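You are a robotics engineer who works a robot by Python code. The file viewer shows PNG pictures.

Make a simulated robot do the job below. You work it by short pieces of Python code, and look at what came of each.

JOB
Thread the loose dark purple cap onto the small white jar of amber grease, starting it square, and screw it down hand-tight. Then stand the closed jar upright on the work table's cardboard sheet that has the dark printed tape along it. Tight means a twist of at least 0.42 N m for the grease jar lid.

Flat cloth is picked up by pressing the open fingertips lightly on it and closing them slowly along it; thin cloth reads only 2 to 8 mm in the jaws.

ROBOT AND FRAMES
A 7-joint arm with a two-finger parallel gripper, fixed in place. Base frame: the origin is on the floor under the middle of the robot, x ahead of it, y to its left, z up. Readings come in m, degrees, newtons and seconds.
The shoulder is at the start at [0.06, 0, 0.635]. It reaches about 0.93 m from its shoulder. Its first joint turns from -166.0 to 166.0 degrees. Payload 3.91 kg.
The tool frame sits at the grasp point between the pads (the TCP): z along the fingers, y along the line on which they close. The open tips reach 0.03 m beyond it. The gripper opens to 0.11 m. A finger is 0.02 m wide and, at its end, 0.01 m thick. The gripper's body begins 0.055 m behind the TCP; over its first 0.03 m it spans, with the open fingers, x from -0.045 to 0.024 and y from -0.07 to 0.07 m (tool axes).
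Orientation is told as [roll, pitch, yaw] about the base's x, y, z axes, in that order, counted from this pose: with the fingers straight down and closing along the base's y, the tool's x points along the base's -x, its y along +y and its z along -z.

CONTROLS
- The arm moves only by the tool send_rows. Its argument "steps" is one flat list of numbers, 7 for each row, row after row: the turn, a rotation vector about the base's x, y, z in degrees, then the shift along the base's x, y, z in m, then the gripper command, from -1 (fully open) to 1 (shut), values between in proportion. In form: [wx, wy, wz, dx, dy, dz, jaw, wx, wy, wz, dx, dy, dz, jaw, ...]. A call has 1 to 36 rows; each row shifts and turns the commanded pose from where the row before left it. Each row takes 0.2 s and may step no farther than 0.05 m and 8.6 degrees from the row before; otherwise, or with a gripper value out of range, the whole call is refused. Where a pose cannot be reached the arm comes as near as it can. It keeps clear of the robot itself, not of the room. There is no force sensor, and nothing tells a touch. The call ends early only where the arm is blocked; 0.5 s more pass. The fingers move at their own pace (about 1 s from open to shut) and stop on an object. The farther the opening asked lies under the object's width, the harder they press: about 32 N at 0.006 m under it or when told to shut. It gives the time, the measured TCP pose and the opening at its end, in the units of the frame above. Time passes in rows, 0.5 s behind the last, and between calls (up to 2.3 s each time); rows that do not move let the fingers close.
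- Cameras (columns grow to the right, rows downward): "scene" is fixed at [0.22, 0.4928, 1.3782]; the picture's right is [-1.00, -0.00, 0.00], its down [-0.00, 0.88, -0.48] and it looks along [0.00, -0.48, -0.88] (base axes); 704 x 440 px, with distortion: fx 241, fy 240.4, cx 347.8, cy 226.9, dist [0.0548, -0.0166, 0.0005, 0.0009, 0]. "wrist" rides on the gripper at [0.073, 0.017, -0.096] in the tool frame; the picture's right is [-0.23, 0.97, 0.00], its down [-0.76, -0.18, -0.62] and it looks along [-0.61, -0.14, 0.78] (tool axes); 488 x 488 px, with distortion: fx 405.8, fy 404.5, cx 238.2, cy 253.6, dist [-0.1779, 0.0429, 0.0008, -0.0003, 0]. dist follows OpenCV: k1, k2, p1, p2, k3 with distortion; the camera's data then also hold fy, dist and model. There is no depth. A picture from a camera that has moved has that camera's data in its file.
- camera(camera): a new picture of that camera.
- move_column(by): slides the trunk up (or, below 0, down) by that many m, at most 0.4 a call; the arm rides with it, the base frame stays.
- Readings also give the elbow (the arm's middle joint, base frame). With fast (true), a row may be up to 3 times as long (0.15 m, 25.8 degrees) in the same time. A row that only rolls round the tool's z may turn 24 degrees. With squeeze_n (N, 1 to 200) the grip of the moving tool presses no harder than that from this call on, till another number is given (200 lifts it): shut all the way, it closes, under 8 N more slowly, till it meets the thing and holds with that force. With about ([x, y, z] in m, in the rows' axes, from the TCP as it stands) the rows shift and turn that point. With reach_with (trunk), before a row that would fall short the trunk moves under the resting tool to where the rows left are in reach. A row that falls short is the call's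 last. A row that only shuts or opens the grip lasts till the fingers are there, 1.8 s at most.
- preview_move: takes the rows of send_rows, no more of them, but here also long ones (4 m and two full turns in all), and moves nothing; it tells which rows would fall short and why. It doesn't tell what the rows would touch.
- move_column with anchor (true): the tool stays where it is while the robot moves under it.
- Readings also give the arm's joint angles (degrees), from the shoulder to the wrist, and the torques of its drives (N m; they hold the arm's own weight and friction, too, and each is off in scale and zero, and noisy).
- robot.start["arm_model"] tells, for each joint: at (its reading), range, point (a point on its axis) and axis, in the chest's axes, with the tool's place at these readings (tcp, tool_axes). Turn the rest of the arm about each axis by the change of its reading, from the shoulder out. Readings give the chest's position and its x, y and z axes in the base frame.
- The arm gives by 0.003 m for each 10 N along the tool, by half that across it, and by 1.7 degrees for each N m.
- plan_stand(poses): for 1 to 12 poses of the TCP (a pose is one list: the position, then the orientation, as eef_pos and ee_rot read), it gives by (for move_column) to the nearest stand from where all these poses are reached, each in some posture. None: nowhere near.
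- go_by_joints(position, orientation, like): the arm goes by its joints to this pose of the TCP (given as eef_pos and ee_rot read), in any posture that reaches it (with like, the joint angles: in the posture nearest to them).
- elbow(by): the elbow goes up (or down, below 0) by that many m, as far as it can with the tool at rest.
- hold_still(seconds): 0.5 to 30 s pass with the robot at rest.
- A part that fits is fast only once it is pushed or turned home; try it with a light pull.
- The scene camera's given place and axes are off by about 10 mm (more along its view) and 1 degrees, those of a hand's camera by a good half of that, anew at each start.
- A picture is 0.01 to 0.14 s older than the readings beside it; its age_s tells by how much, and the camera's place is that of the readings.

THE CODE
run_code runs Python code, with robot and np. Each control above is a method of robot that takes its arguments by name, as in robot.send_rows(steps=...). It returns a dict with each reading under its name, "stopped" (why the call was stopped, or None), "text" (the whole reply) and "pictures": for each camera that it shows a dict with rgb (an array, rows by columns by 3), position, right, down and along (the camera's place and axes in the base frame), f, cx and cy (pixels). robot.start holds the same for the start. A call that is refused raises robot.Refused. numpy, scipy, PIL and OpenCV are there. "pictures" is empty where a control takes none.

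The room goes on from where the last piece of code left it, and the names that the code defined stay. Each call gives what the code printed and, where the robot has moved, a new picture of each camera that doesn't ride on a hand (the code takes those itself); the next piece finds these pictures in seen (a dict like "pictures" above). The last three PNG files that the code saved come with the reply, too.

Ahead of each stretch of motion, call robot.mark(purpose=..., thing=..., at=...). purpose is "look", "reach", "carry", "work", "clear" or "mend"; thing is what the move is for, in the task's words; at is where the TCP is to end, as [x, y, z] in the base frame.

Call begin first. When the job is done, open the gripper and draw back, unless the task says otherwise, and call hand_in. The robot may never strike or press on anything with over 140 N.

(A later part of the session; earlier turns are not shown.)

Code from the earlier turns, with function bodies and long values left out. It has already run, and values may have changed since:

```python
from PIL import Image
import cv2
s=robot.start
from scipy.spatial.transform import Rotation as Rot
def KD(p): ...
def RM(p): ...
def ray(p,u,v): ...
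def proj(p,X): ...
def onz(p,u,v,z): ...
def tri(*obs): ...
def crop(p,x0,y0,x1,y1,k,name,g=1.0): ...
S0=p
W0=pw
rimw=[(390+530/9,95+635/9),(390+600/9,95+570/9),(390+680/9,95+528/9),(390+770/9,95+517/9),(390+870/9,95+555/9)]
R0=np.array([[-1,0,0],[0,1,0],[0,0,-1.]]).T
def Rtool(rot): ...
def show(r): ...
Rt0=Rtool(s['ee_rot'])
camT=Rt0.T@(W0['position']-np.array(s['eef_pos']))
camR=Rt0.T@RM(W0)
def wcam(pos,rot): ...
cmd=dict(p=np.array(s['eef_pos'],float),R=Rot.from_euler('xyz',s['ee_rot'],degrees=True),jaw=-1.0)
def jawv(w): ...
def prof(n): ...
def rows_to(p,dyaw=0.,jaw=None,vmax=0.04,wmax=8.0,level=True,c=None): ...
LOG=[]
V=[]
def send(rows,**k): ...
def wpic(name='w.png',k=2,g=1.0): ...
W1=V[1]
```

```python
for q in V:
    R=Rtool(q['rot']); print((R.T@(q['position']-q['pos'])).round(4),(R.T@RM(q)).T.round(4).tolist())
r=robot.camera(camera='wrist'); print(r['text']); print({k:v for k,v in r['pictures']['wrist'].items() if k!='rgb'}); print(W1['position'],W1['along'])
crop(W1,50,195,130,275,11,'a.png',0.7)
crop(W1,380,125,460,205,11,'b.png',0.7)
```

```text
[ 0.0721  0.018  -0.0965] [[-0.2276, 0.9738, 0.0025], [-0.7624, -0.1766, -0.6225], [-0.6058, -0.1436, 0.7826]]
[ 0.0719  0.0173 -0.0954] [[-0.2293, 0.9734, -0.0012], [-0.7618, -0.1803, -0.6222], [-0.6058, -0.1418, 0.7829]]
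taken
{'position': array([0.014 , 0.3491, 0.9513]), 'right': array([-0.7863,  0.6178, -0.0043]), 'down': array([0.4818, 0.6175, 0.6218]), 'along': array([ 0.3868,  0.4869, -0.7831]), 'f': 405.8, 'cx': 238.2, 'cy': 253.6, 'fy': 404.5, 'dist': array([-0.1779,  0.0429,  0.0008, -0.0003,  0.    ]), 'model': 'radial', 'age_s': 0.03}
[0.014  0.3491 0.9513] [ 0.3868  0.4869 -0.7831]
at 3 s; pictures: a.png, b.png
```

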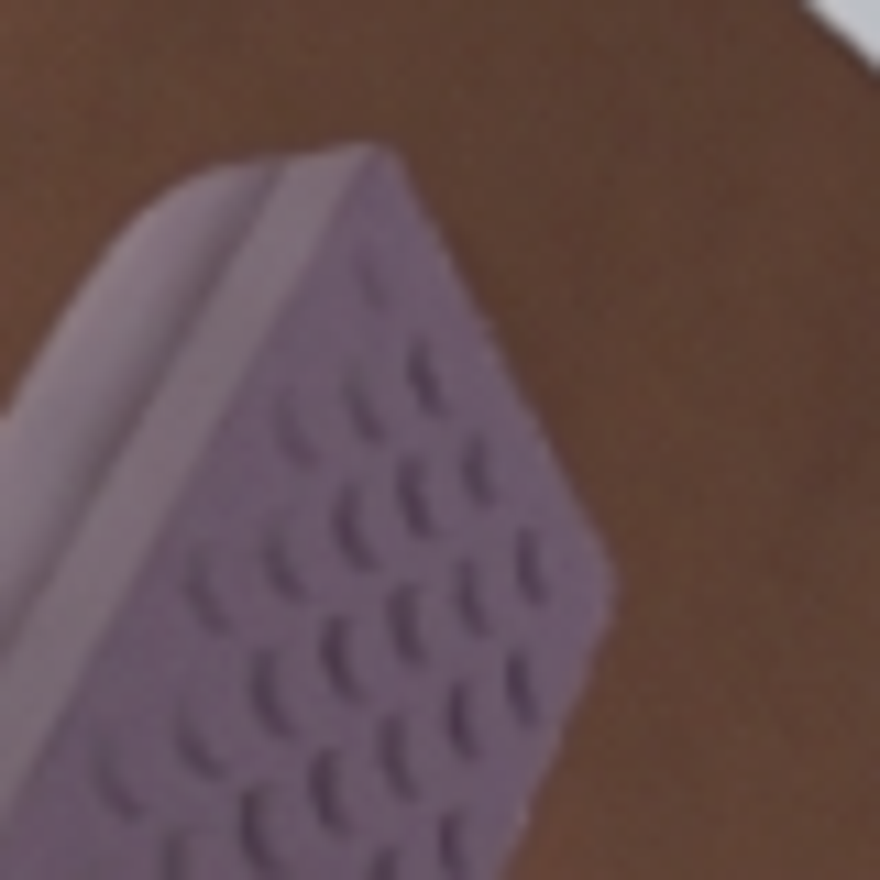

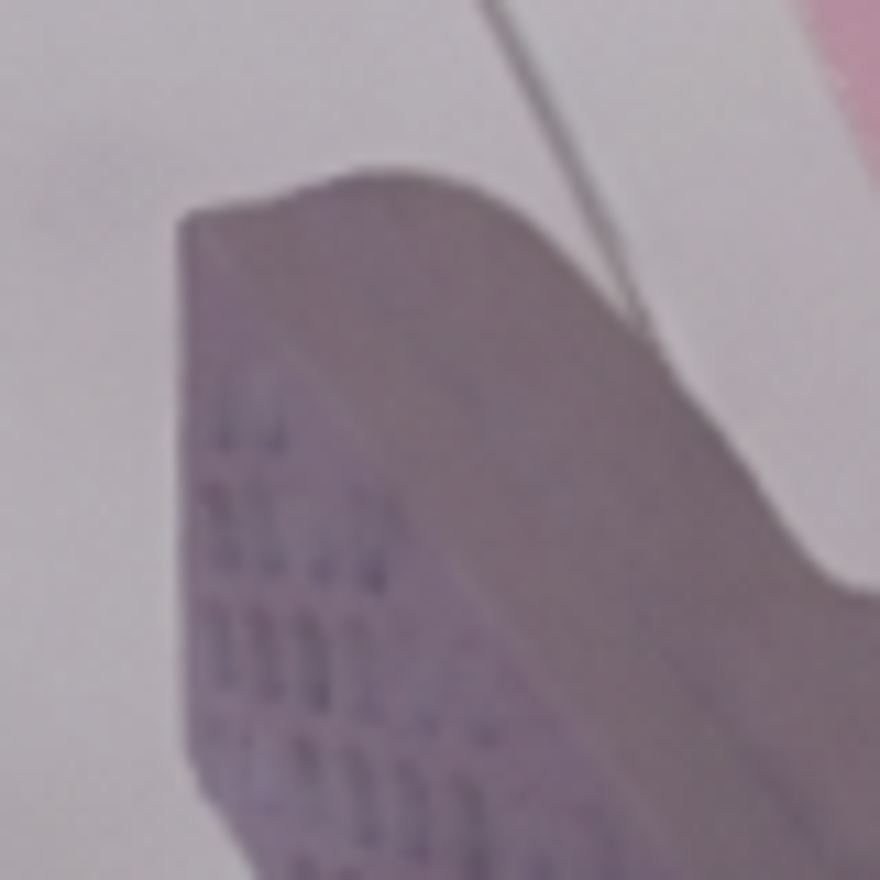

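```python
from scipy.optimize import least_squares
from scipy.ndimage import map_coordinates, gaussian_filter
tipuv=np.array([(50+385/11,195+135/11),(50+622/11,195+590/11),(380+178/11,125+215/11),(380+186/11,125+765/11)])-.5
tipX=np.array([(.01,-.055,.03),(-.01,-.055,.03),(.01,.055,.03),(-.01,.055,.03)])
def ortho(M):
    u,_,vt=np.linalg.svd(M); return u@vt
camT=np.array([0.0725,0.0173,-0.096]); camR=ortho(np.array([[-0.2285,0.9735,0.0],[-0.762,-0.1788,-0.6224],[-0.6058,-0.1425,0.7828]]).T)
def mk(q,pos,R):
    o=dict(q); o['position']=pos; o['right'],o['down'],o['along']=R.T; return o
T0=mk(W0,camT,camR)
print(proj(T0,tipX).round(1),tipuv.round(1))
for (u,v) in tipuv: print(onz(T0,u,v,0.03).round(4))
def edge(q,pts,nrm,w=3.0,mode='grad',sig=0.6):
    im=q.get('_f')
    if im is None: im=q['_f']=np.stack([gaussian_filter(q['rgb'][...,c].astype(float),sig) for c in range(3)])
    ts=np.arange(-w,w+.01,0.1); out=[];st=[]
    for P,n in zip(pts,nrm):
        xy=P[None]+ts[:,None]*n[None]
        if xy.min()<1 or xy[:,0].max()>im.shape[2]-2 or xy[:,1].max()>im.shape[1]-2: out.append([np.nan]*2);st.append(0);continue
        x0,y0=np.maximum(xy.min(0).astype(int)-4,0); x1,y1=xy.max(0).astype(int)+5
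        pr=np.stack([map_coordinates(im[c,y0:y1,x0:x1],[xy[:,1]-y0,xy[:,0]-x0],order=3,mode='nearest') for c in range(3)])
        if mode=='grad': g=np.linalg.norm(np.gradient(pr,0.1,axis=1),axis=0)
        elif mode=='up': g=np.gradient(pr.mean(0),0.1)
        elif mode=='down': g=-np.gradient(pr.mean(0),0.1)
        elif mode=='dark': g=-pr.mean(0)+pr.mean()
        elif mode=='bright': g=pr.mean(0)-pr.mean()
        i=np.argmax(g)
        if i==0 or i==len(ts)-1: out.append([np.nan]*2);st.append(0)
        else: out.append(xy[i]);st.append(g[i])
    return np.array(out),np.array(st)
def lineobs(q,a,b,n=14,w=3,mode='grad'):
    A=onz(q,*a,0.6);B=onz(q,*b,0.6); P=proj(q,A+np.linspace(0,1,n)[:,None]*(B-A))
    t=np.gradient(P,axis=0); t/=np.linalg.norm(t,axis=1)[:,None]
    e,st=edge(q,P,t[:,::-1]*[1,-1],w,mode); return e[st>3]
def circ(c,r,n=72,a0=0,a1=360):
    a=np.radians(np.linspace(a0,a1,n,endpoint=(a1-a0)<360)); return np.c_[c[0]+r*np.cos(a),c[1]+r*np.sin(a),np.full(n,c[2])]
def curveobs(q,X,w=3,mode='grad',thr=3):
    P=proj(q,X); t=np.gradient(P,axis=0); t/=np.linalg.norm(t,axis=1)[:,None]
    e,st=edge(q,P,t[:,::-1]*[1,-1],w,mode); return e[st>thr]
def overlay(q,ptsl,box,k,name,g=1.0):
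    x0,y0,x1,y1=box; a=q['rgb'][y0:y1,x0:x1]; a=(255*(a/255.)**g).astype(np.uint8)
    a=np.array(Image.fromarray(a).resize(((x1-x0)*k,(y1-y0)*k),Image.BICUBIC))
    cols=[(255,0,0),(0,255,0),(0,0,255),(255,255,0),(0,255,255),(255,0,255)]
    for i,P in enumerate(ptsl):
        for u,v in P:
            if np.isfinite(u) and abs(u)<5000 and abs(v)<5000: cv2.circle(a,(int(round((u+.5-x0)*k-.5)),int(round((v+.5-y0)*k-.5))),2,cols[i%6],-1)
    Image.fromarray(a).save(name)
h=lambda u,v:(u/2-.5,v/2-.5)
OBS=[] # (view key, kind, pts)
OBS+=[(0,'yf',lineobs(W0,h(322,100),h(445,490))),(0,'xp',lineobs(W0,h(470,506),h(810,445))),(0,'gp',lineobs(W0,h(460,480),h(800,418),mode='dark')),(0,'gm',lineobs(W0,h(335,101),h(780,6),mode='dark')),(0,'xm',lineobs(W0,h(325,55),h(520,8),w=2))]
OBS+=[(1,'yf',lineobs(W1,h(95,229),h(310,12))),(1,'xp',lineobs(W1,h(100,250),h(570,686))),(1,'gp',lineobs(W1,h(130,219),h(600,674),mode='dark')),(1,'gm',lineobs(W1,h(716,10),h(865,290),mode='dark')),(1,'xm',lineobs(W1,h(788,12),h(940,335))),(1,'yb',lineobs(W1,h(880,568),h(700,655)))]
OBS+=[('s','yf',lineobs(S0,(346,298.6),(430,298.9))),('s','xp',lineobs(S0,(343.3,302),(342.5,435),w=2)),('s','xm',lineobs(S0,(434.2,302),(457.8,435),w=2)),('s','gp',lineobs(S0,(350.3,302),(351,435),w=2,mode='dark')),('s','gm',lineobs(S0,(426.8,302),(449.3,435),w=2,mode='dark'))]
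def ellobs(q,c,ax,n=48,w=3,mode='grad'):
    a=np.linspace(0,2*np.pi,n,endpoint=False); N=np.c_[np.cos(a),np.sin(a)]
    e,st=edge(q,np.array(c)+N*ax,N,w,mode); return e[st>3]
OBS+=[(0,'cap',ellobs(W0,(254.2,145.4),(27.8,26),mode='up')),(1,'cap',ellobs(W1,(214.7,72.9),(38,38),mode='up')),('s','cap',ellobs(S0,(390.2,322),(10.3,10.8),n=24,w=2))]
X=tri((W1,270+456/8-.5,215+755/8-.5),(W0,470,175))[0]
pts=np.array([(216,790),(240,690),(330,620),(470,585),(600,603),(685,680),(690,770),(620,855),(500,915),(380,922),(270,880)])/8+[270-.5,215-.5]
P=np.array([onz(W1,u,v,0.69) for u,v in pts]); 
f=least_squares(lambda x:np.hypot(P[:,0]-x[0],P[:,1]-x[1])-x[2],[.12,.6,.03]).x; print(f)
OBS+=[(1,'rim',curveobs(W1,circ([f[0],f[1],.69],f[2],48),2,'bright')),(0,'rim',np.array(rimw)-.5)]
overlay(W0,[o[2] for o in OBS if o[0]==0],(0,0,488,488),2,'a.png')
overlay(W1,[o[2] for o in OBS if o[0]==1],(0,0,488,488),2,'b.png')
overlay(S0,[o[2] for o in OBS if o[0]=='s'],(320,280,480,440),6,'c.png')
```

```text
[[ 87.4 205.8]
 [109.  247.1]
 [389.7 142.5]
 [390.9 192.6]] [[ 84.5 206.8]
 [106.  248.1]
 [395.7 144. ]
 [396.4 194. ]]
[ 0.0099 -0.0563  0.03  ]
[-0.0102 -0.0564  0.03  ]
[0.009 0.057 0.03 ]
[-0.0111  0.0571  0.03  ]
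[0.11962856 0.61500064 0.02862351]
at 3 s; pictures: a.png, b.png, c.png
```

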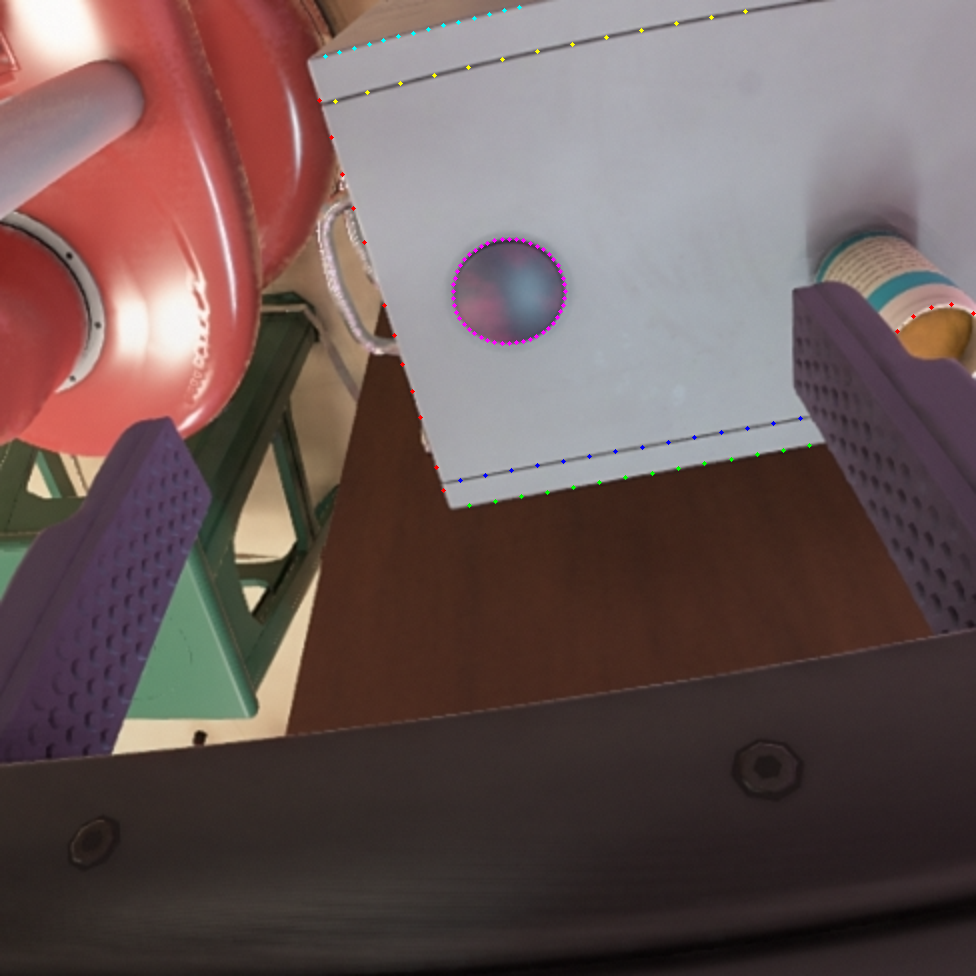

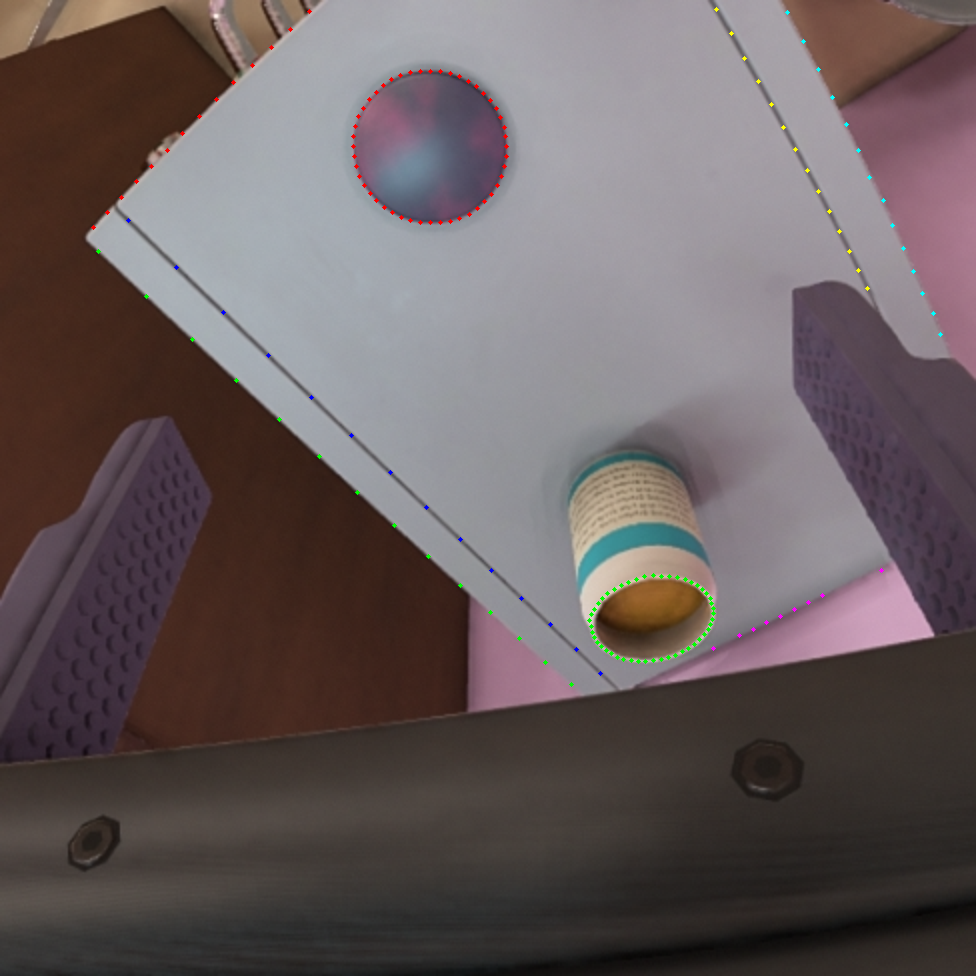

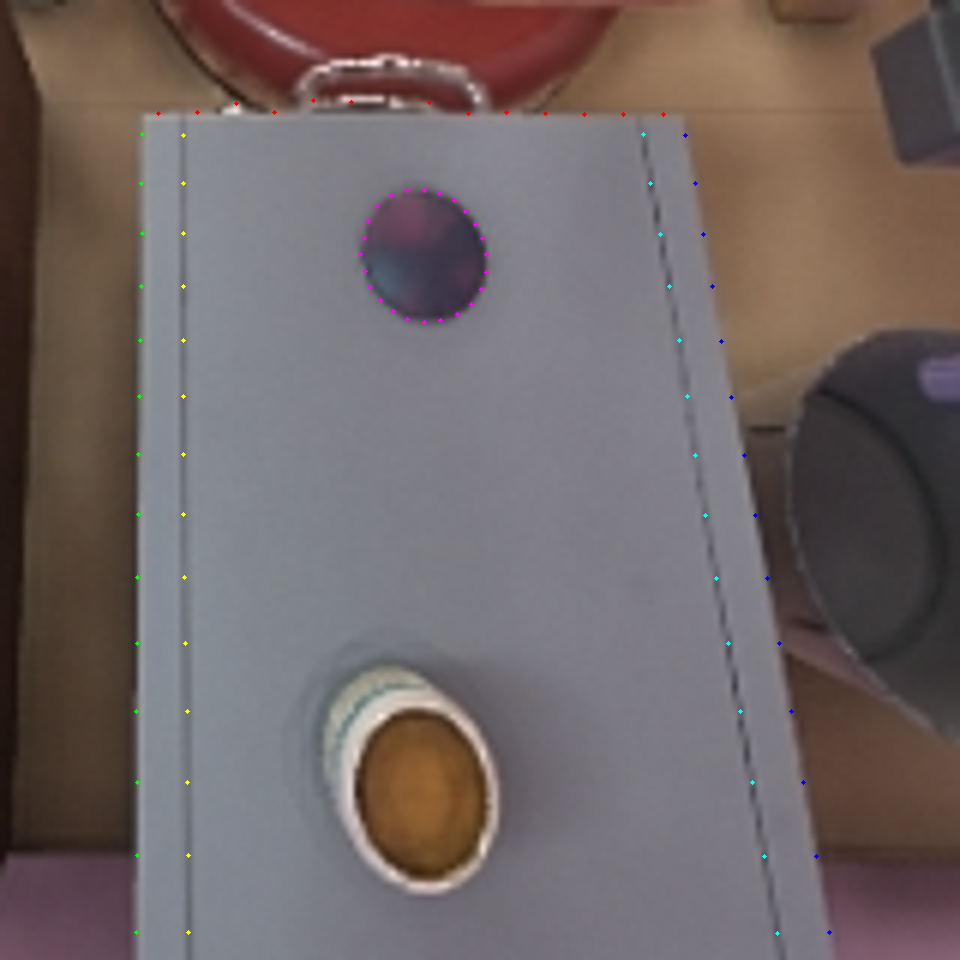

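```python
def normpts(q,P):
    K,D=KD(q); n=cv2.undistortPointsIter(np.asarray(P,float).reshape(-1,1,2),K,D,None,None,(3,100,1e-10))[:,0]; return np.c_[n,np.ones(len(n))]
PAR=dict(zc=(0.605,.1),th=(0,.02),xp=(.225,.1),xm=(-.055,.1),gp=(.205,.1),gm=(-.035,.1),yf=(.33,.1),yb=(.75,.1),
 cx=(.083,.1),cy=(.4,.1),cr=(.03,.02),ch=(.009,.006),jx=(.12,.1),jy=(.61,.1),jz=(.69,.1),jr=(.028,.02),gap=(0,.0007),tipz=(0,.0005))
def toolpose(q):
    Rt=RM(q)@camR.T; return q['position']-Rt@camT,Rt
def unpack(x):
    P={k:x[i] for i,k in enumerate(PAR)}; i=len(PAR)
    P['dw']=x[i:i+6];P['ds']=x[i+6:i+12];P['dv']=x[i+12:].reshape(-1,6); return P
def camof(P,k):
    if k=='s': return S0['position']+P['ds'][:3], Rot.from_rotvec(P['ds'][3:]).as_matrix()@RM(S0)
    ct=camT+P['dw'][:3]; cR=Rot.from_rotvec(P['dw'][3:]).as_matrix()@camR
    if k=='t': return ct,cR
    t,Rt=toolpose(V[k])
    if k<len(P['dv']): t=t+P['dv'][k,:3]; Rt=Rot.from_rotvec(P['dv'][k,3:]).as_matrix()@Rt
    return t+Rt@ct,Rt@cR
def cal(k,q=None,P=None):
    P=P or SOL
    return mk(q or (S0 if k=='s' else W0 if k=='t' else V[k]),*camof(P,k))
EXTRA={}
def resid(x,NO,detail=False):
    P=unpack(x); out=[];cams={}
    for k,kind,n in NO:
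        if k not in cams: cams[k]=camof(P,k)
        o,R=cams[k]; d=n@R.T; f=241 if k=='s' else 405
        def at(z):
            t=(z-o[2])/d[:,2]; return o+d*t[:,None],t
        if kind in('xp','xm','gp','gm','yf','yb'):
            X,t=at(P['zc']); c,s_=np.cos(P['th']),np.sin(P['th'])
            a=(X[:,0]-.1)*c+(X[:,1]-.5)*s_+.1 if kind[0]!='y' else -(X[:,0]-.1)*s_+(X[:,1]-.5)*c+.5
            e=(a-P[kind])/t*f
        elif kind=='cap':
            es=[]
            for z in np.linspace(P['zc'],P['zc']+P['ch'],3):
                X,t=at(z); es.append((np.hypot(X[:,0]-P['cx'],X[:,1]-P['cy'])-P['cr'])/t*f)
            e=np.min(es,0)
        elif kind=='rim':
            X,t=at(P['jz']); e=(np.hypot(X[:,0]-P['jx'],X[:,1]-P['jy'])-P['jr'])/t*f
        else: e=EXTRA[kind](P,at,f,k)
        if detail: print(k,kind,len(e),np.median(e).round(2),np.std(e).round(2))
        e=e/0.5; out.append(np.sign(e)*np.sqrt(2*(np.sqrt(1+e*e)-1))*min(1,np.sqrt(16/len(e))))
    X=tipX+np.c_[np.zeros(4),np.sign(tipX[:,1])*P['gap'],np.full(4,P['tipz'])]
    e=(proj(cal('t',P=P),X)-tipuv).ravel(); out.append(e/1.5)
    if detail: print('tips',e.round(1))
    out.append([(P[k]-m)/sd for k,(m,sd) in PAR.items()])
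    out.append(P['dw']/np.array([.004]*3+[.008]*3)); out.append(P['ds']/np.array([.008,.01,.014]+[.015]*3))
    out.append((P['dv']/np.array([.0004]*3+[.0015]*3)).ravel())
    return np.concatenate(out)
def solve(detail=True):
    global SOL,COV
    NO=[(k,kind,normpts(S0 if k=='s' else W0,pts)) for k,kind,pts in OBS if len(pts)]
    x0=np.r_[[m for m,sd in PAR.values()],np.zeros(12+6*len(V))]
    f=least_squares(resid,x0,args=(NO,),x_scale=0.001)
    COV=np.linalg.inv(f.jac.T@f.jac); sd=np.sqrt(np.diag(COV)); SOL=unpack(f.x); resid(f.x,NO,detail)
    print('cost',round(f.cost,1),{k:(round(SOL[k],4),round(sd[i],4)) for i,k in enumerate(PAR)})
    n=len(PAR);print('dw',SOL['dw'].round(4),sd[n:n+6].round(4),'ds',SOL['ds'].round(4)); print(SOL['dv'].round(4))
np.set_printoptions(suppress=True,linewidth=160,legacy='1.25')
OBS.append(('s','rim',curveobs(S0,circ([.1242,.5948,.68],.028,20,-60,160),1.5,'bright')))
solve()
```

```text
0 yf 12 0.02 0.15
0 xp 14 0.06 0.14
0 gp 14 -0.11 0.11
0 gm 13 -0.16 0.04
0 xm 14 0.18 0.1
1 yf 14 -0.01 0.22
1 xp 14 0.02 0.14
1 gp 14 0.02 0.07
1 gm 14 0.1 0.07
1 xm 14 -0.53 0.54
1 yb 9 -0.01 0.94
s yf 13 0.06 0.8
s xp 14 -0.1 0.12
s xm 14 -0.01 0.16
s gp 14 0.09 0.14
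s gm 14 -0.03 0.16
0 cap 48 0.05 0.14
1 cap 48 -0.04 0.15
s cap 24 0.08 0.19
1 rim 48 0.05 0.28
0 rim 5 -0.2 0.39
s rim 20 0.03 0.19
tips [-0.  -0.   0.6  0.6  0.  -0.9 -0.3  0.2]
cost 41.9 {'zc': (0.6221, 0.0019), 'th': (0.0001, 0.0042), 'xp': (0.2184, 0.0014), 'xm': (-0.0576, 0.0007), 'gp': (0.1972, 0.0013), 'gm': (-0.0365, 0.0007), 'yf': (0.3334, 0.0008), 'yb': (0.7287, 0.0018), 'cx': (0.0805, 0.0008), 'cy': (0.4007, 0.0006), 'cr': (0.0299, 0.0002), 'ch': (0.0021, 0.0009), 'jx': (0.1127, 0.001), 'jy': (0.5946, 0.0012), 'jz': (0.7086, 0.0017), 'jr': (0.0265, 0.0002), 'gap': (0.0003, 0.0005), 'tipz': (-0.0, 0.0005)}
dw [-0.0007 -0.0007  0.0034  0.0022 -0.0038 -0.0034] [0.0008 0.0006 0.0012 0.002  0.0021 0.0041] ds [-0.0132  0.006   0.004  -0.0034  0.0035 -0.0015]
[[-0.     -0.      0.0001 -0.      0.     -0.0003]
 [ 0.      0.     -0.0001  0.0002 -0.      0.0002]]
at 3 s; pictures: none, as the robot has not moved
```

```python
robot.mark(purpose='reach',thing='dark purple cap',at=[0.0805,0.4007,0.653])
r=send(rows_to([0.0805,0.4007,0.695],65,jaw=jawv(0.085)))
q=wpic()
c=cal(2); uv=proj(c,[SOL['cx'],SOL['cy'],SOL['zc']])[0].astype(int); print(uv)
crop(q,uv[0]-95,uv[1]-95,uv[0]+95,uv[1]+95,5,'a.png',0.8)
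```

```text
{'clock': 5.8, 'eef_pos': [0.0806, 0.3989, 0.6958], 'ee_rot': [-0.1, 0.3, 130.1], 'width': 0.0846, 'joint angles': [-60.8, 4.9, 27.8, 109.1, -2.8, 66.6, -40.4], 'joint torques': [-0.19, -9.23, -0.07, -7.15, 0.06, 0.13, 0.0], 'elbow': [0.0745, 0.0665, 1.0046], 'stopped': None}
cmd [0.0805 0.4007 0.695 ] [  0.   0. 130.]
view 2
[244 147]
at 6 s; pictures: scene, w.png, a.png
```

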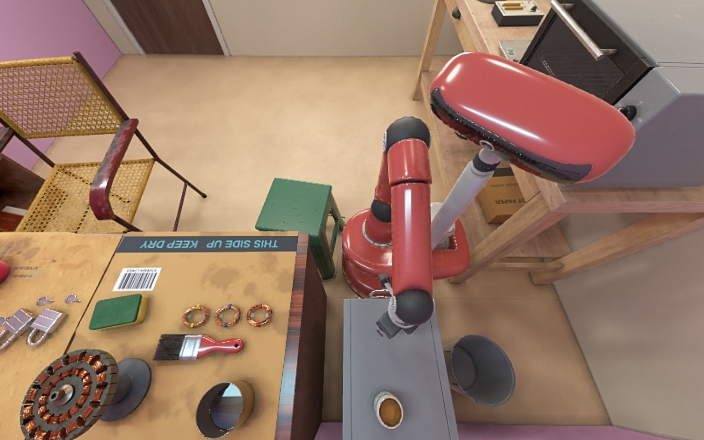

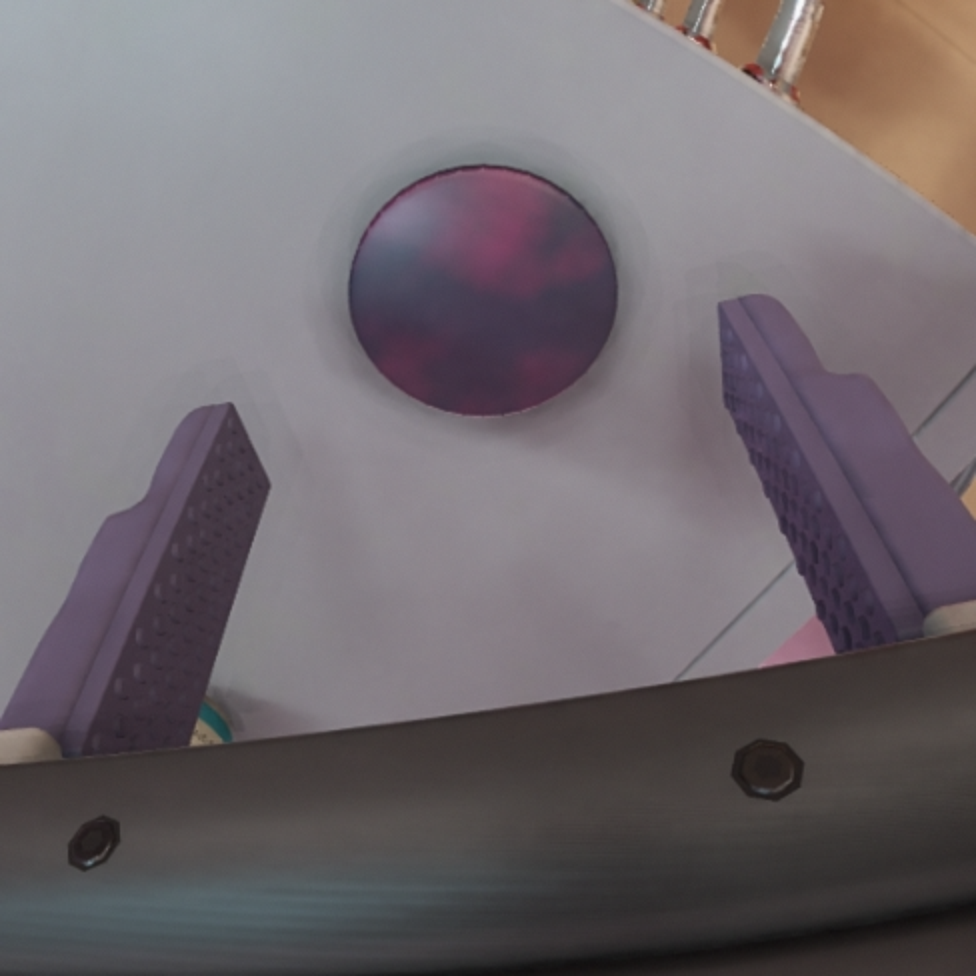

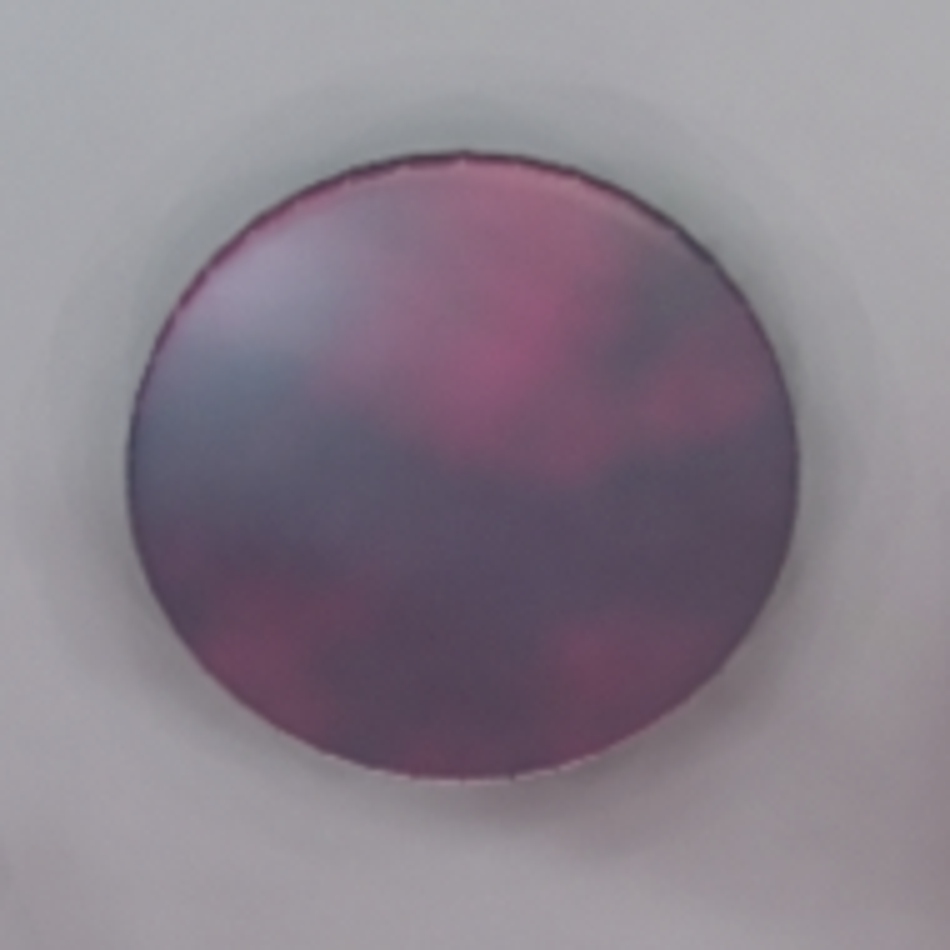

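```python
W2=V[2]
OBS+=[(2,'cap',ellobs(W2,(uv[0]-95+464/5-.5,uv[1]-95+466/5-.5),(67,63),n=72,mode='up')),(2,'yf',lineobs(W2,h(810,118),h(965,228))),(2,'yf',lineobs(W2,h(635,7),h(740,72),n=8,w=2)),(2,'gm',lineobs(W2,h(685,671),h(785,568),mode='dark',n=8)),(2,'gm',lineobs(W2,h(925,424),h(968,374),mode='dark',n=5))]
solve()
c=cal(2)
crop(W2,200,70,290,110,12,'b.png',0.7)
overlay(W2,[proj(c,circ([SOL['cx'],SOL['cy'],SOL['zc']],SOL['cr'])),proj(c,circ([SOL['cx'],SOL['cy'],SOL['zc']+SOL['ch']],SOL['cr']))],(160,65,330,225),6,'a.png',0.8)
```

```text
0 yf 12 0.02 0.15
0 xp 14 -0.0 0.14
0 gp 14 -0.1 0.12
0 gm 13 -0.12 0.04
0 xm 14 0.22 0.1
1 yf 14 -0.01 0.22
1 xp 14 0.04 0.14
1 gp 14 0.07 0.12
1 gm 14 0.03 0.08
1 xm 14 -0.6 0.53
1 yb 9 -0.01 0.93
s yf 13 0.05 0.81
s xp 14 -0.11 0.13
s xm 14 -0.02 0.17
s gp 14 0.08 0.13
s gm 14 -0.03 0.16
0 cap 48 0.1 0.16
1 cap 48 0.07 0.19
s cap 24 0.09 0.19
1 rim 48 0.05 0.29
0 rim 5 -0.16 0.38
s rim 20 0.03 0.19
2 cap 72 -0.13 0.17
2 yf 14 -0.01 0.28
2 yf 8 0.02 0.43
2 gm 8 0.03 0.16
2 gm 5 -0.02 0.1
tips [-0.3  0.2  0.   0.4 -0.6 -0.1 -1.   0.3]
cost 56.0 {'zc': (0.6197, 0.0011), 'th': (0.0027, 0.004), 'xp': (0.2201, 0.0007), 'xm': (-0.0587, 0.0005), 'gp': (0.1987, 0.0007), 'gm': (-0.0373, 0.0005), 'yf': (0.3336, 0.0005), 'yb': (0.7333, 0.001), 'cx': (0.0809, 0.0004), 'cy': (0.4016, 0.0004), 'cr': (0.03, 0.0001), 'ch': (0.0026, 0.0004), 'jx': (0.1129, 0.0008), 'jy': (0.5972, 0.0008), 'jz': (0.7075, 0.0012), 'jr': (0.0268, 0.0001), 'gap': (0.0008, 0.0004), 'tipz': (-0.0, 0.0005)}
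dw [ 0.0003 -0.0006  0.0021  0.0013 -0.0047 -0.0056] [0.0006 0.0006 0.001  0.0017 0.0016 0.0039] ds [-0.0128  0.0069  0.0095 -0.0018  0.0021  0.0007]
[[-0.0004  0.0001  0.0002  0.0001  0.0008  0.0002]
 [ 0.0004  0.0006 -0.0006  0.0004 -0.001   0.0008]
 [-0.0001 -0.0007  0.0004 -0.0005  0.0008 -0.0008]]
at 6 s; pictures: b.png, a.png
```

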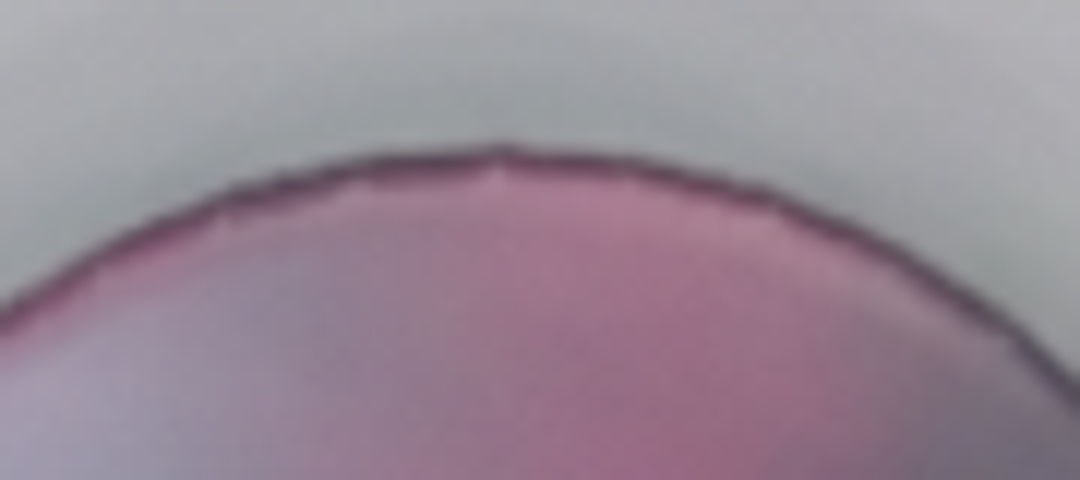

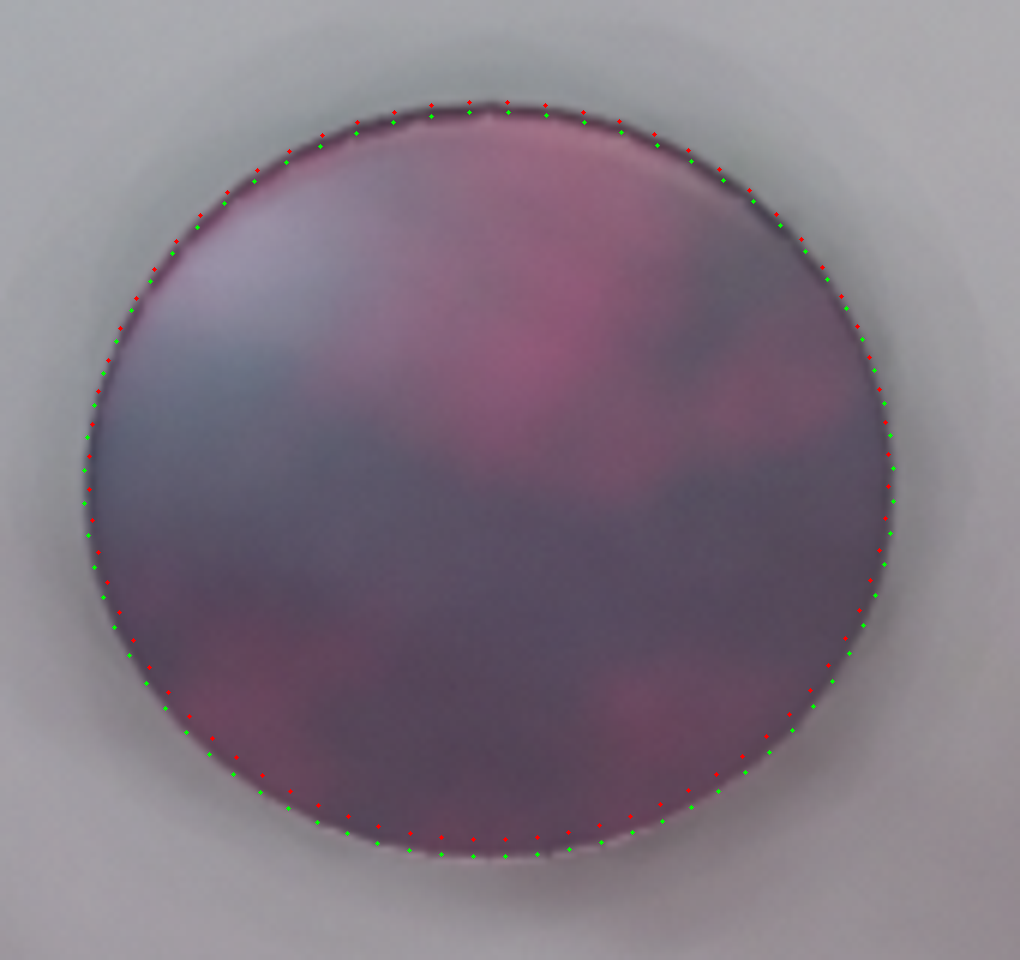

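```python
def tp(k):
    t,Rt=toolpose(V[k]); 
    if k<len(SOL['dv']): t=t+SOL['dv'][k,:3]; Rt=Rot.from_rotvec(SOL['dv'][k,3:]).as_matrix()@Rt
    return t,Rt
def eul(Rt): return Rot.from_matrix(Rt@R0.T).as_euler('xyz',degrees=True)
for k in range(len(V)):
    t,Rt=toolpose(V[k]); t2,R2=tp(k); print(k,V[k]['pos'],V[k]['rot'],t.round(4),eul(Rt).round(2),t2.round(4),eul(R2).round(2))
print(LOG[-1]['text'])
# jar profile from view 1
c=cal(1); J=[SOL['jx'],SOL['jy']]
overlay(W1,[proj(c,circ(J+[SOL['zc']+z],r,48,170,350)) for z,r in [(0.002,.031),(0.008,.031),(.05,.031),(.064,.031),(.074,.031),(.082,.0275)]],(270,215,380,345),8,'a.png')
```

```text
0 [-0.0254  0.4078  0.9356] [ 0.1 -0.1  0. ] [-0.025   0.4083  0.9361] [-0.03 -0.08  0.06] [-0.0254  0.4084  0.9363] [-0.03 -0.04  0.07]
1 [0.0604 0.4067 0.8559] [-0.3  0.1 65.1] [0.0605 0.4072 0.8553] [-0.22  0.09 65.06] [0.061  0.4079 0.8546] [-0.27  0.05 65.1 ]
2 [0.0806 0.3989 0.6958] [ -0.1   0.3 130.1] [0.0823 0.4022 0.6958] [ -0.06   0.26 130.18] [0.0822 0.4015 0.6962] [ -0.01   0.25 130.13]
clock: 5.8
eef_pos: [0.0806, 0.3989, 0.6958]
ee_rot: [-0.1, 0.3, 130.1]
width: 0.0846
joint angles: [-60.8, 4.9, 27.8, 109.1, -2.8, 66.6, -40.4]
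joint torques: [-0.19, -9.23, -0.07, -7.15, 0.06, 0.13, 0.0]
elbow: [0.0745, 0.0665, 1.0046]
joints allow a turn about the tool's z of: [210.0, -130.0]
trunk travel left (down, up): [-0.19, 0.0]
chest position: [-0.001, 0.0027, 0.6341]
chest axes: [[1.0, 0.0, 0.0002], [0.0, 1.0, -0.0029], [-0.0002, 0.0029, 1.0]]
at 6 s; pictures: a.png
```

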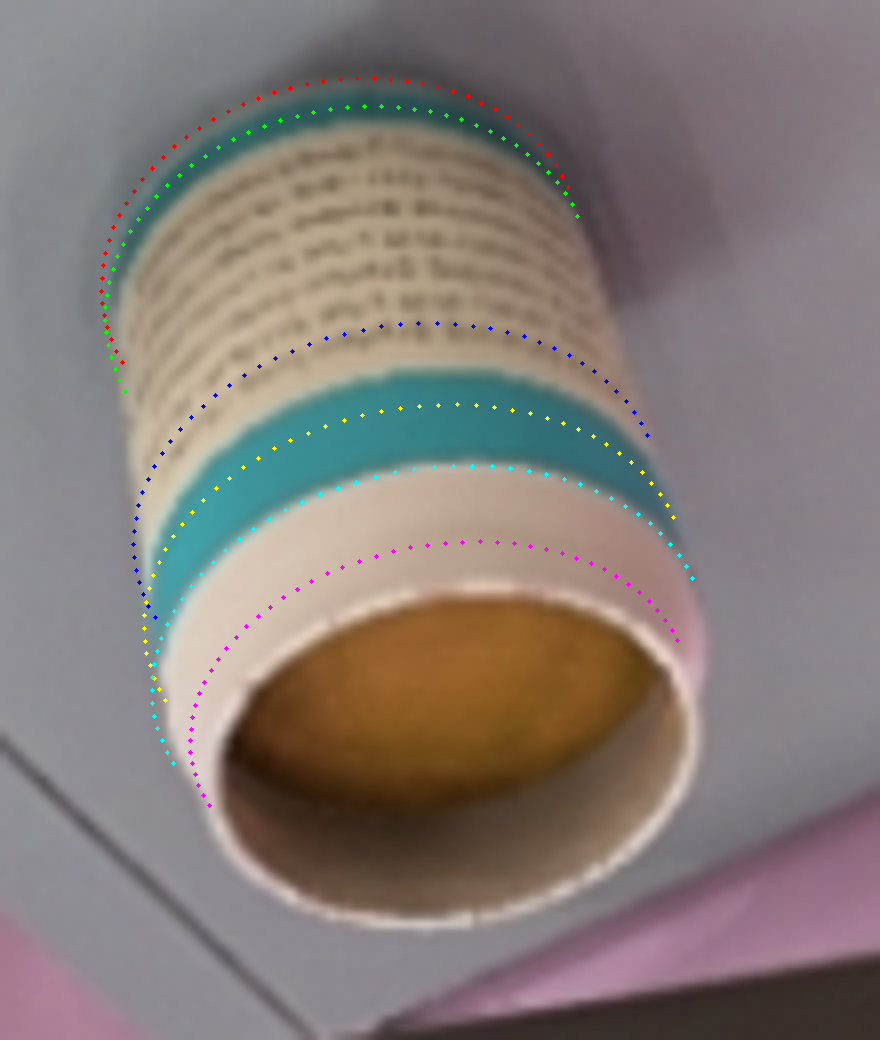

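```python
r=send(rows_to(cmd['p']+[-0.0010,0.0002,-0.046],0,jaw=jawv(0.070),vmax=0.012))
q=wpic(g=0.8); k=len(V)-1
t,Rt=toolpose(q); print(t.round(4),eul(Rt).round(2))
c=cal(k); uv=proj(c,[SOL['cx'],SOL['cy'],SOL['zc']+.001])[0]; print(uv)
overlay(q,[proj(c,circ([SOL['cx'],SOL['cy'],SOL['zc']],SOL['cr']))],(110,100,380,330),4,'a.png',0.8)
```

```text
{'clock': 7.5, 'eef_pos': [0.0796, 0.3989, 0.6494], 'ee_rot': [0.0, 0.3, 130.1], 'width': 0.0699, 'joint angles': [-61.3, 7.6, 28.2, 114.3, -4.4, 59.1, -38.6], 'joint torques': [-0.49, -9.03, 0.11, -5.99, 0.03, 0.05, 0.01], 'elbow': [0.0847, 0.0835, 1.0034], 'stopped': None}
cmd [0.0795 0.4009 0.649 ] [  0.   0. 130.]
view 3
[0.0807 0.4002 0.6491] [  0.05   0.2  130.18]
[235.95536651 204.43962062]
at 7 s; pictures: scene, w.png, a.png
```

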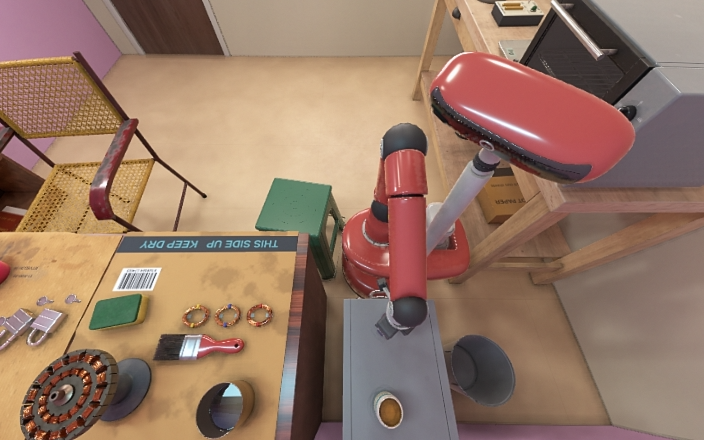

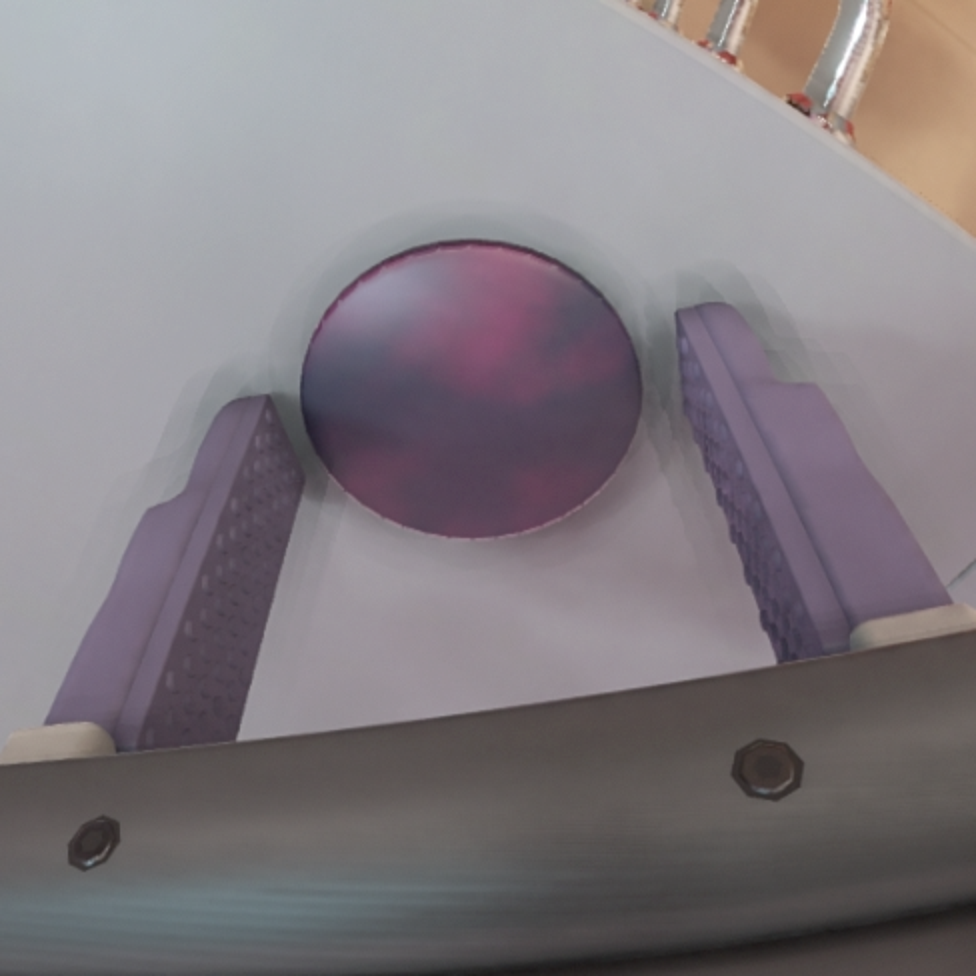

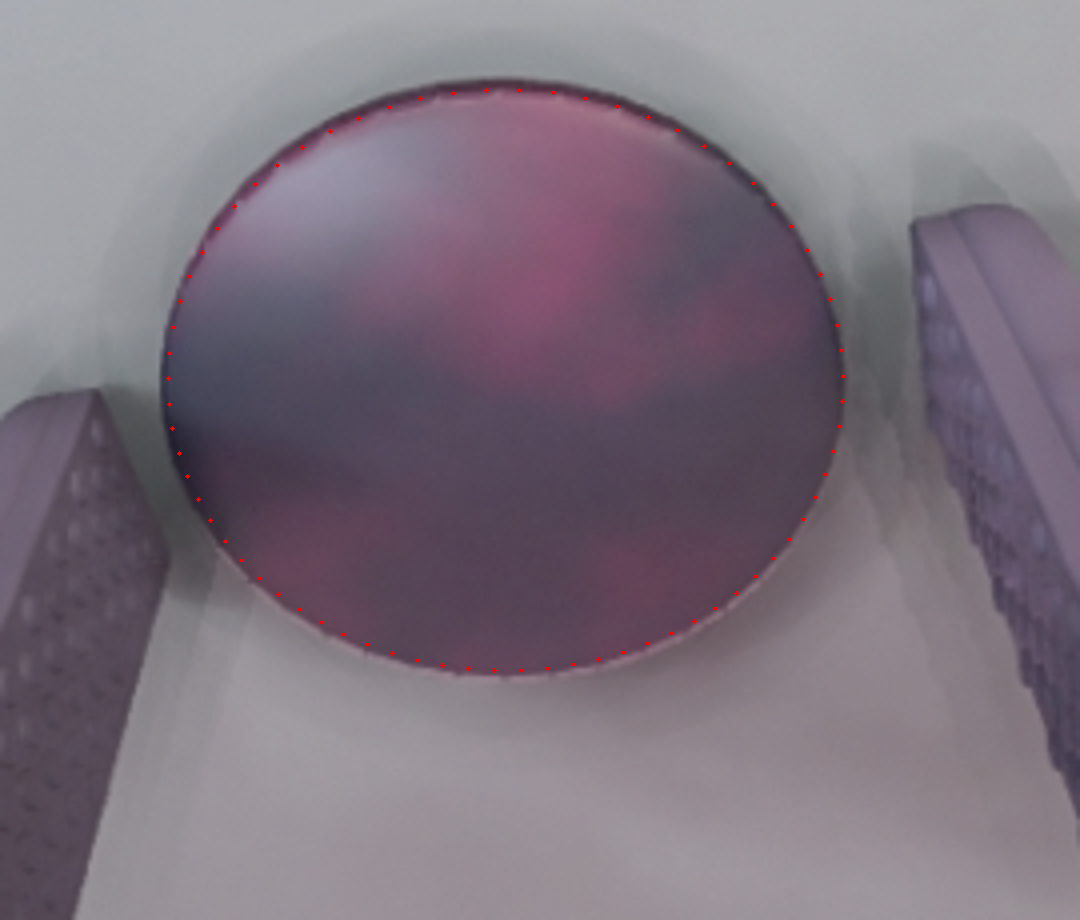

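```python
W3=V[3]
e=ellobs(W3,(110+503/4-.5,100+379/4-.5),(85.5,75),n=72,mode='up')
OBS+=[(3,'cap',e),(3,'yf',lineobs(W3,h(865,160),h(965,228),n=8)),(3,'yf',lineobs(W3,h(740,74),h(780,101),n=4,w=2))]
solve(False)
t,Rt=tp(3); print(t.round(4),'cap in tool',(Rt.T@(np.array([SOL['cx'],SOL['cy'],SOL['zc']])-t)).round(4))
overlay(W3,[e],(140,110,330,280),5,'a.png',0.8)
crop(W3,190,110,280,150,12,'b.png',0.7)
```

```text
cost 60.7 {'zc': (0.619, 0.001), 'th': (0.0029, 0.004), 'xp': (0.2207, 0.0007), 'xm': (-0.0588, 0.0005), 'gp': (0.1992, 0.0006), 'gm': (-0.0374, 0.0005), 'yf': (0.3333, 0.0005), 'yb': (0.7339, 0.0009), 'cx': (0.0812, 0.0003), 'cy': (0.4015, 0.0004), 'cr': (0.0301, 0.0001), 'ch': (0.0024, 0.0003), 'jx': (0.1132, 0.0008), 'jy': (0.5976, 0.0008), 'jz': (0.7069, 0.0011), 'jr': (0.0269, 0.0001), 'gap': (0.0009, 0.0004), 'tipz': (-0.0, 0.0005)}
dw [ 0.0003 -0.0006  0.002   0.0015 -0.0045 -0.0056] [0.0005 0.0006 0.001  0.0017 0.0015 0.0039] ds [-0.0123  0.007   0.0105 -0.0018  0.002   0.0009]
[[-0.0004  0.0001  0.0003  0.0001  0.0007  0.0003]
 [ 0.0005  0.0006 -0.0007  0.0002 -0.0011  0.0008]
 [ 0.0002 -0.0009  0.0001 -0.0007  0.0005 -0.0006]
 [-0.0003  0.0003  0.0003  0.0003  0.0003 -0.0002]]
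[0.0804 0.4005 0.6494] cap in tool [-0.0004 -0.0013  0.0304]
at 7 s; pictures: a.png, b.png
```

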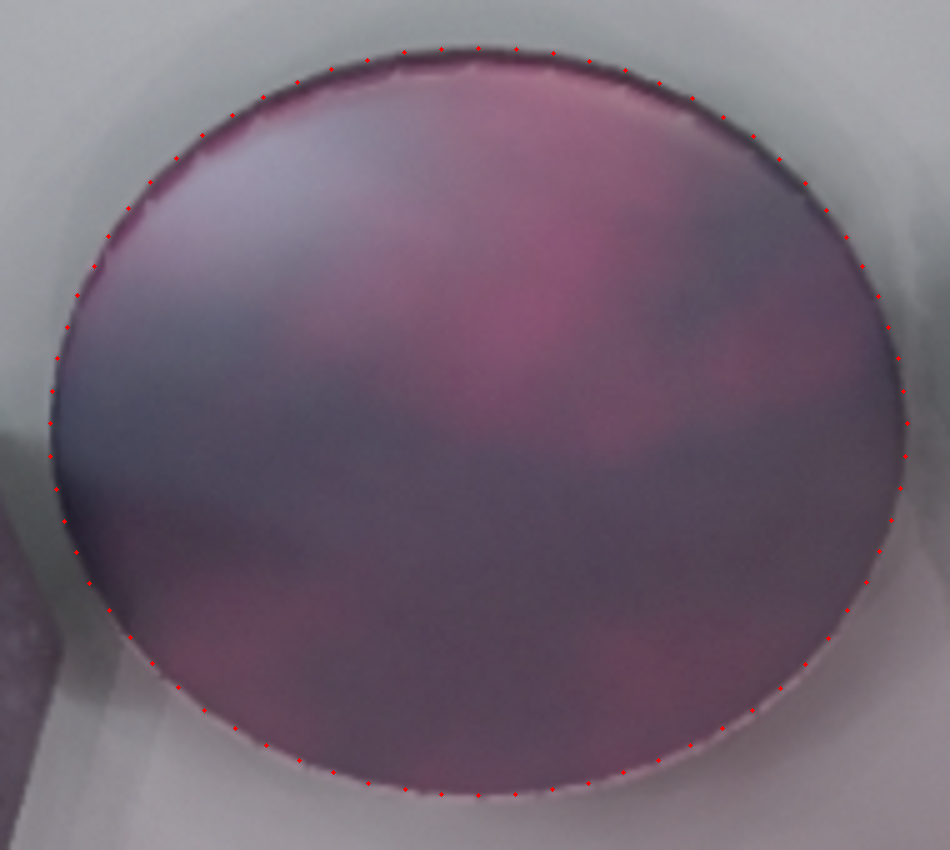

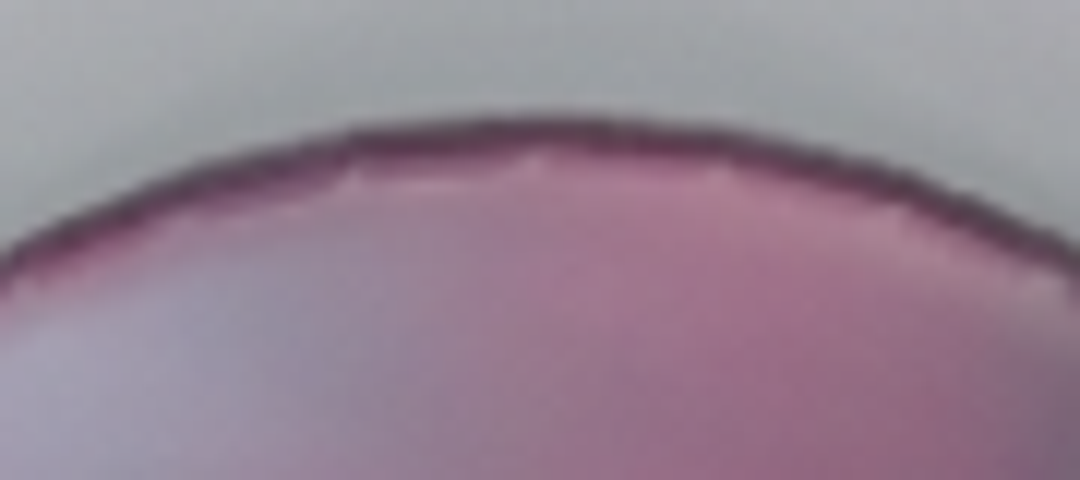

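```python
rows=rows_to(cmd['p']+[0.0007,0.0008,-0.0004],0,jaw=jawv(0.064))
rows+=rows_to(cmd['p'],0,jaw=jawv(0.058))+rows_to(cmd['p'],0,jaw=1.0)
r=send(rows)
q=wpic(g=0.8)
crop(q,110,110,380,330,4,'a.png',0.8)
```

```text
{'clock': 8.2, 'eef_pos': [0.0796, 0.3988, 0.6495], 'ee_rot': [-0.1, 0.2, 130.1], 'width': 0.0581, 'joint angles': [-61.2, 7.6, 28.2, 114.3, -4.3, 59.0, -38.7], 'joint torques': [-0.67, -8.65, 0.11, -6.09, 0.01, 0.04, 0.01], 'elbow': [0.0847, 0.0835, 1.0034], 'stopped': None}
cmd [0.0802 0.4017 0.6486] [  0.   0. 130.]
view 4
at 8 s; pictures: scene, w.png, a.png
```

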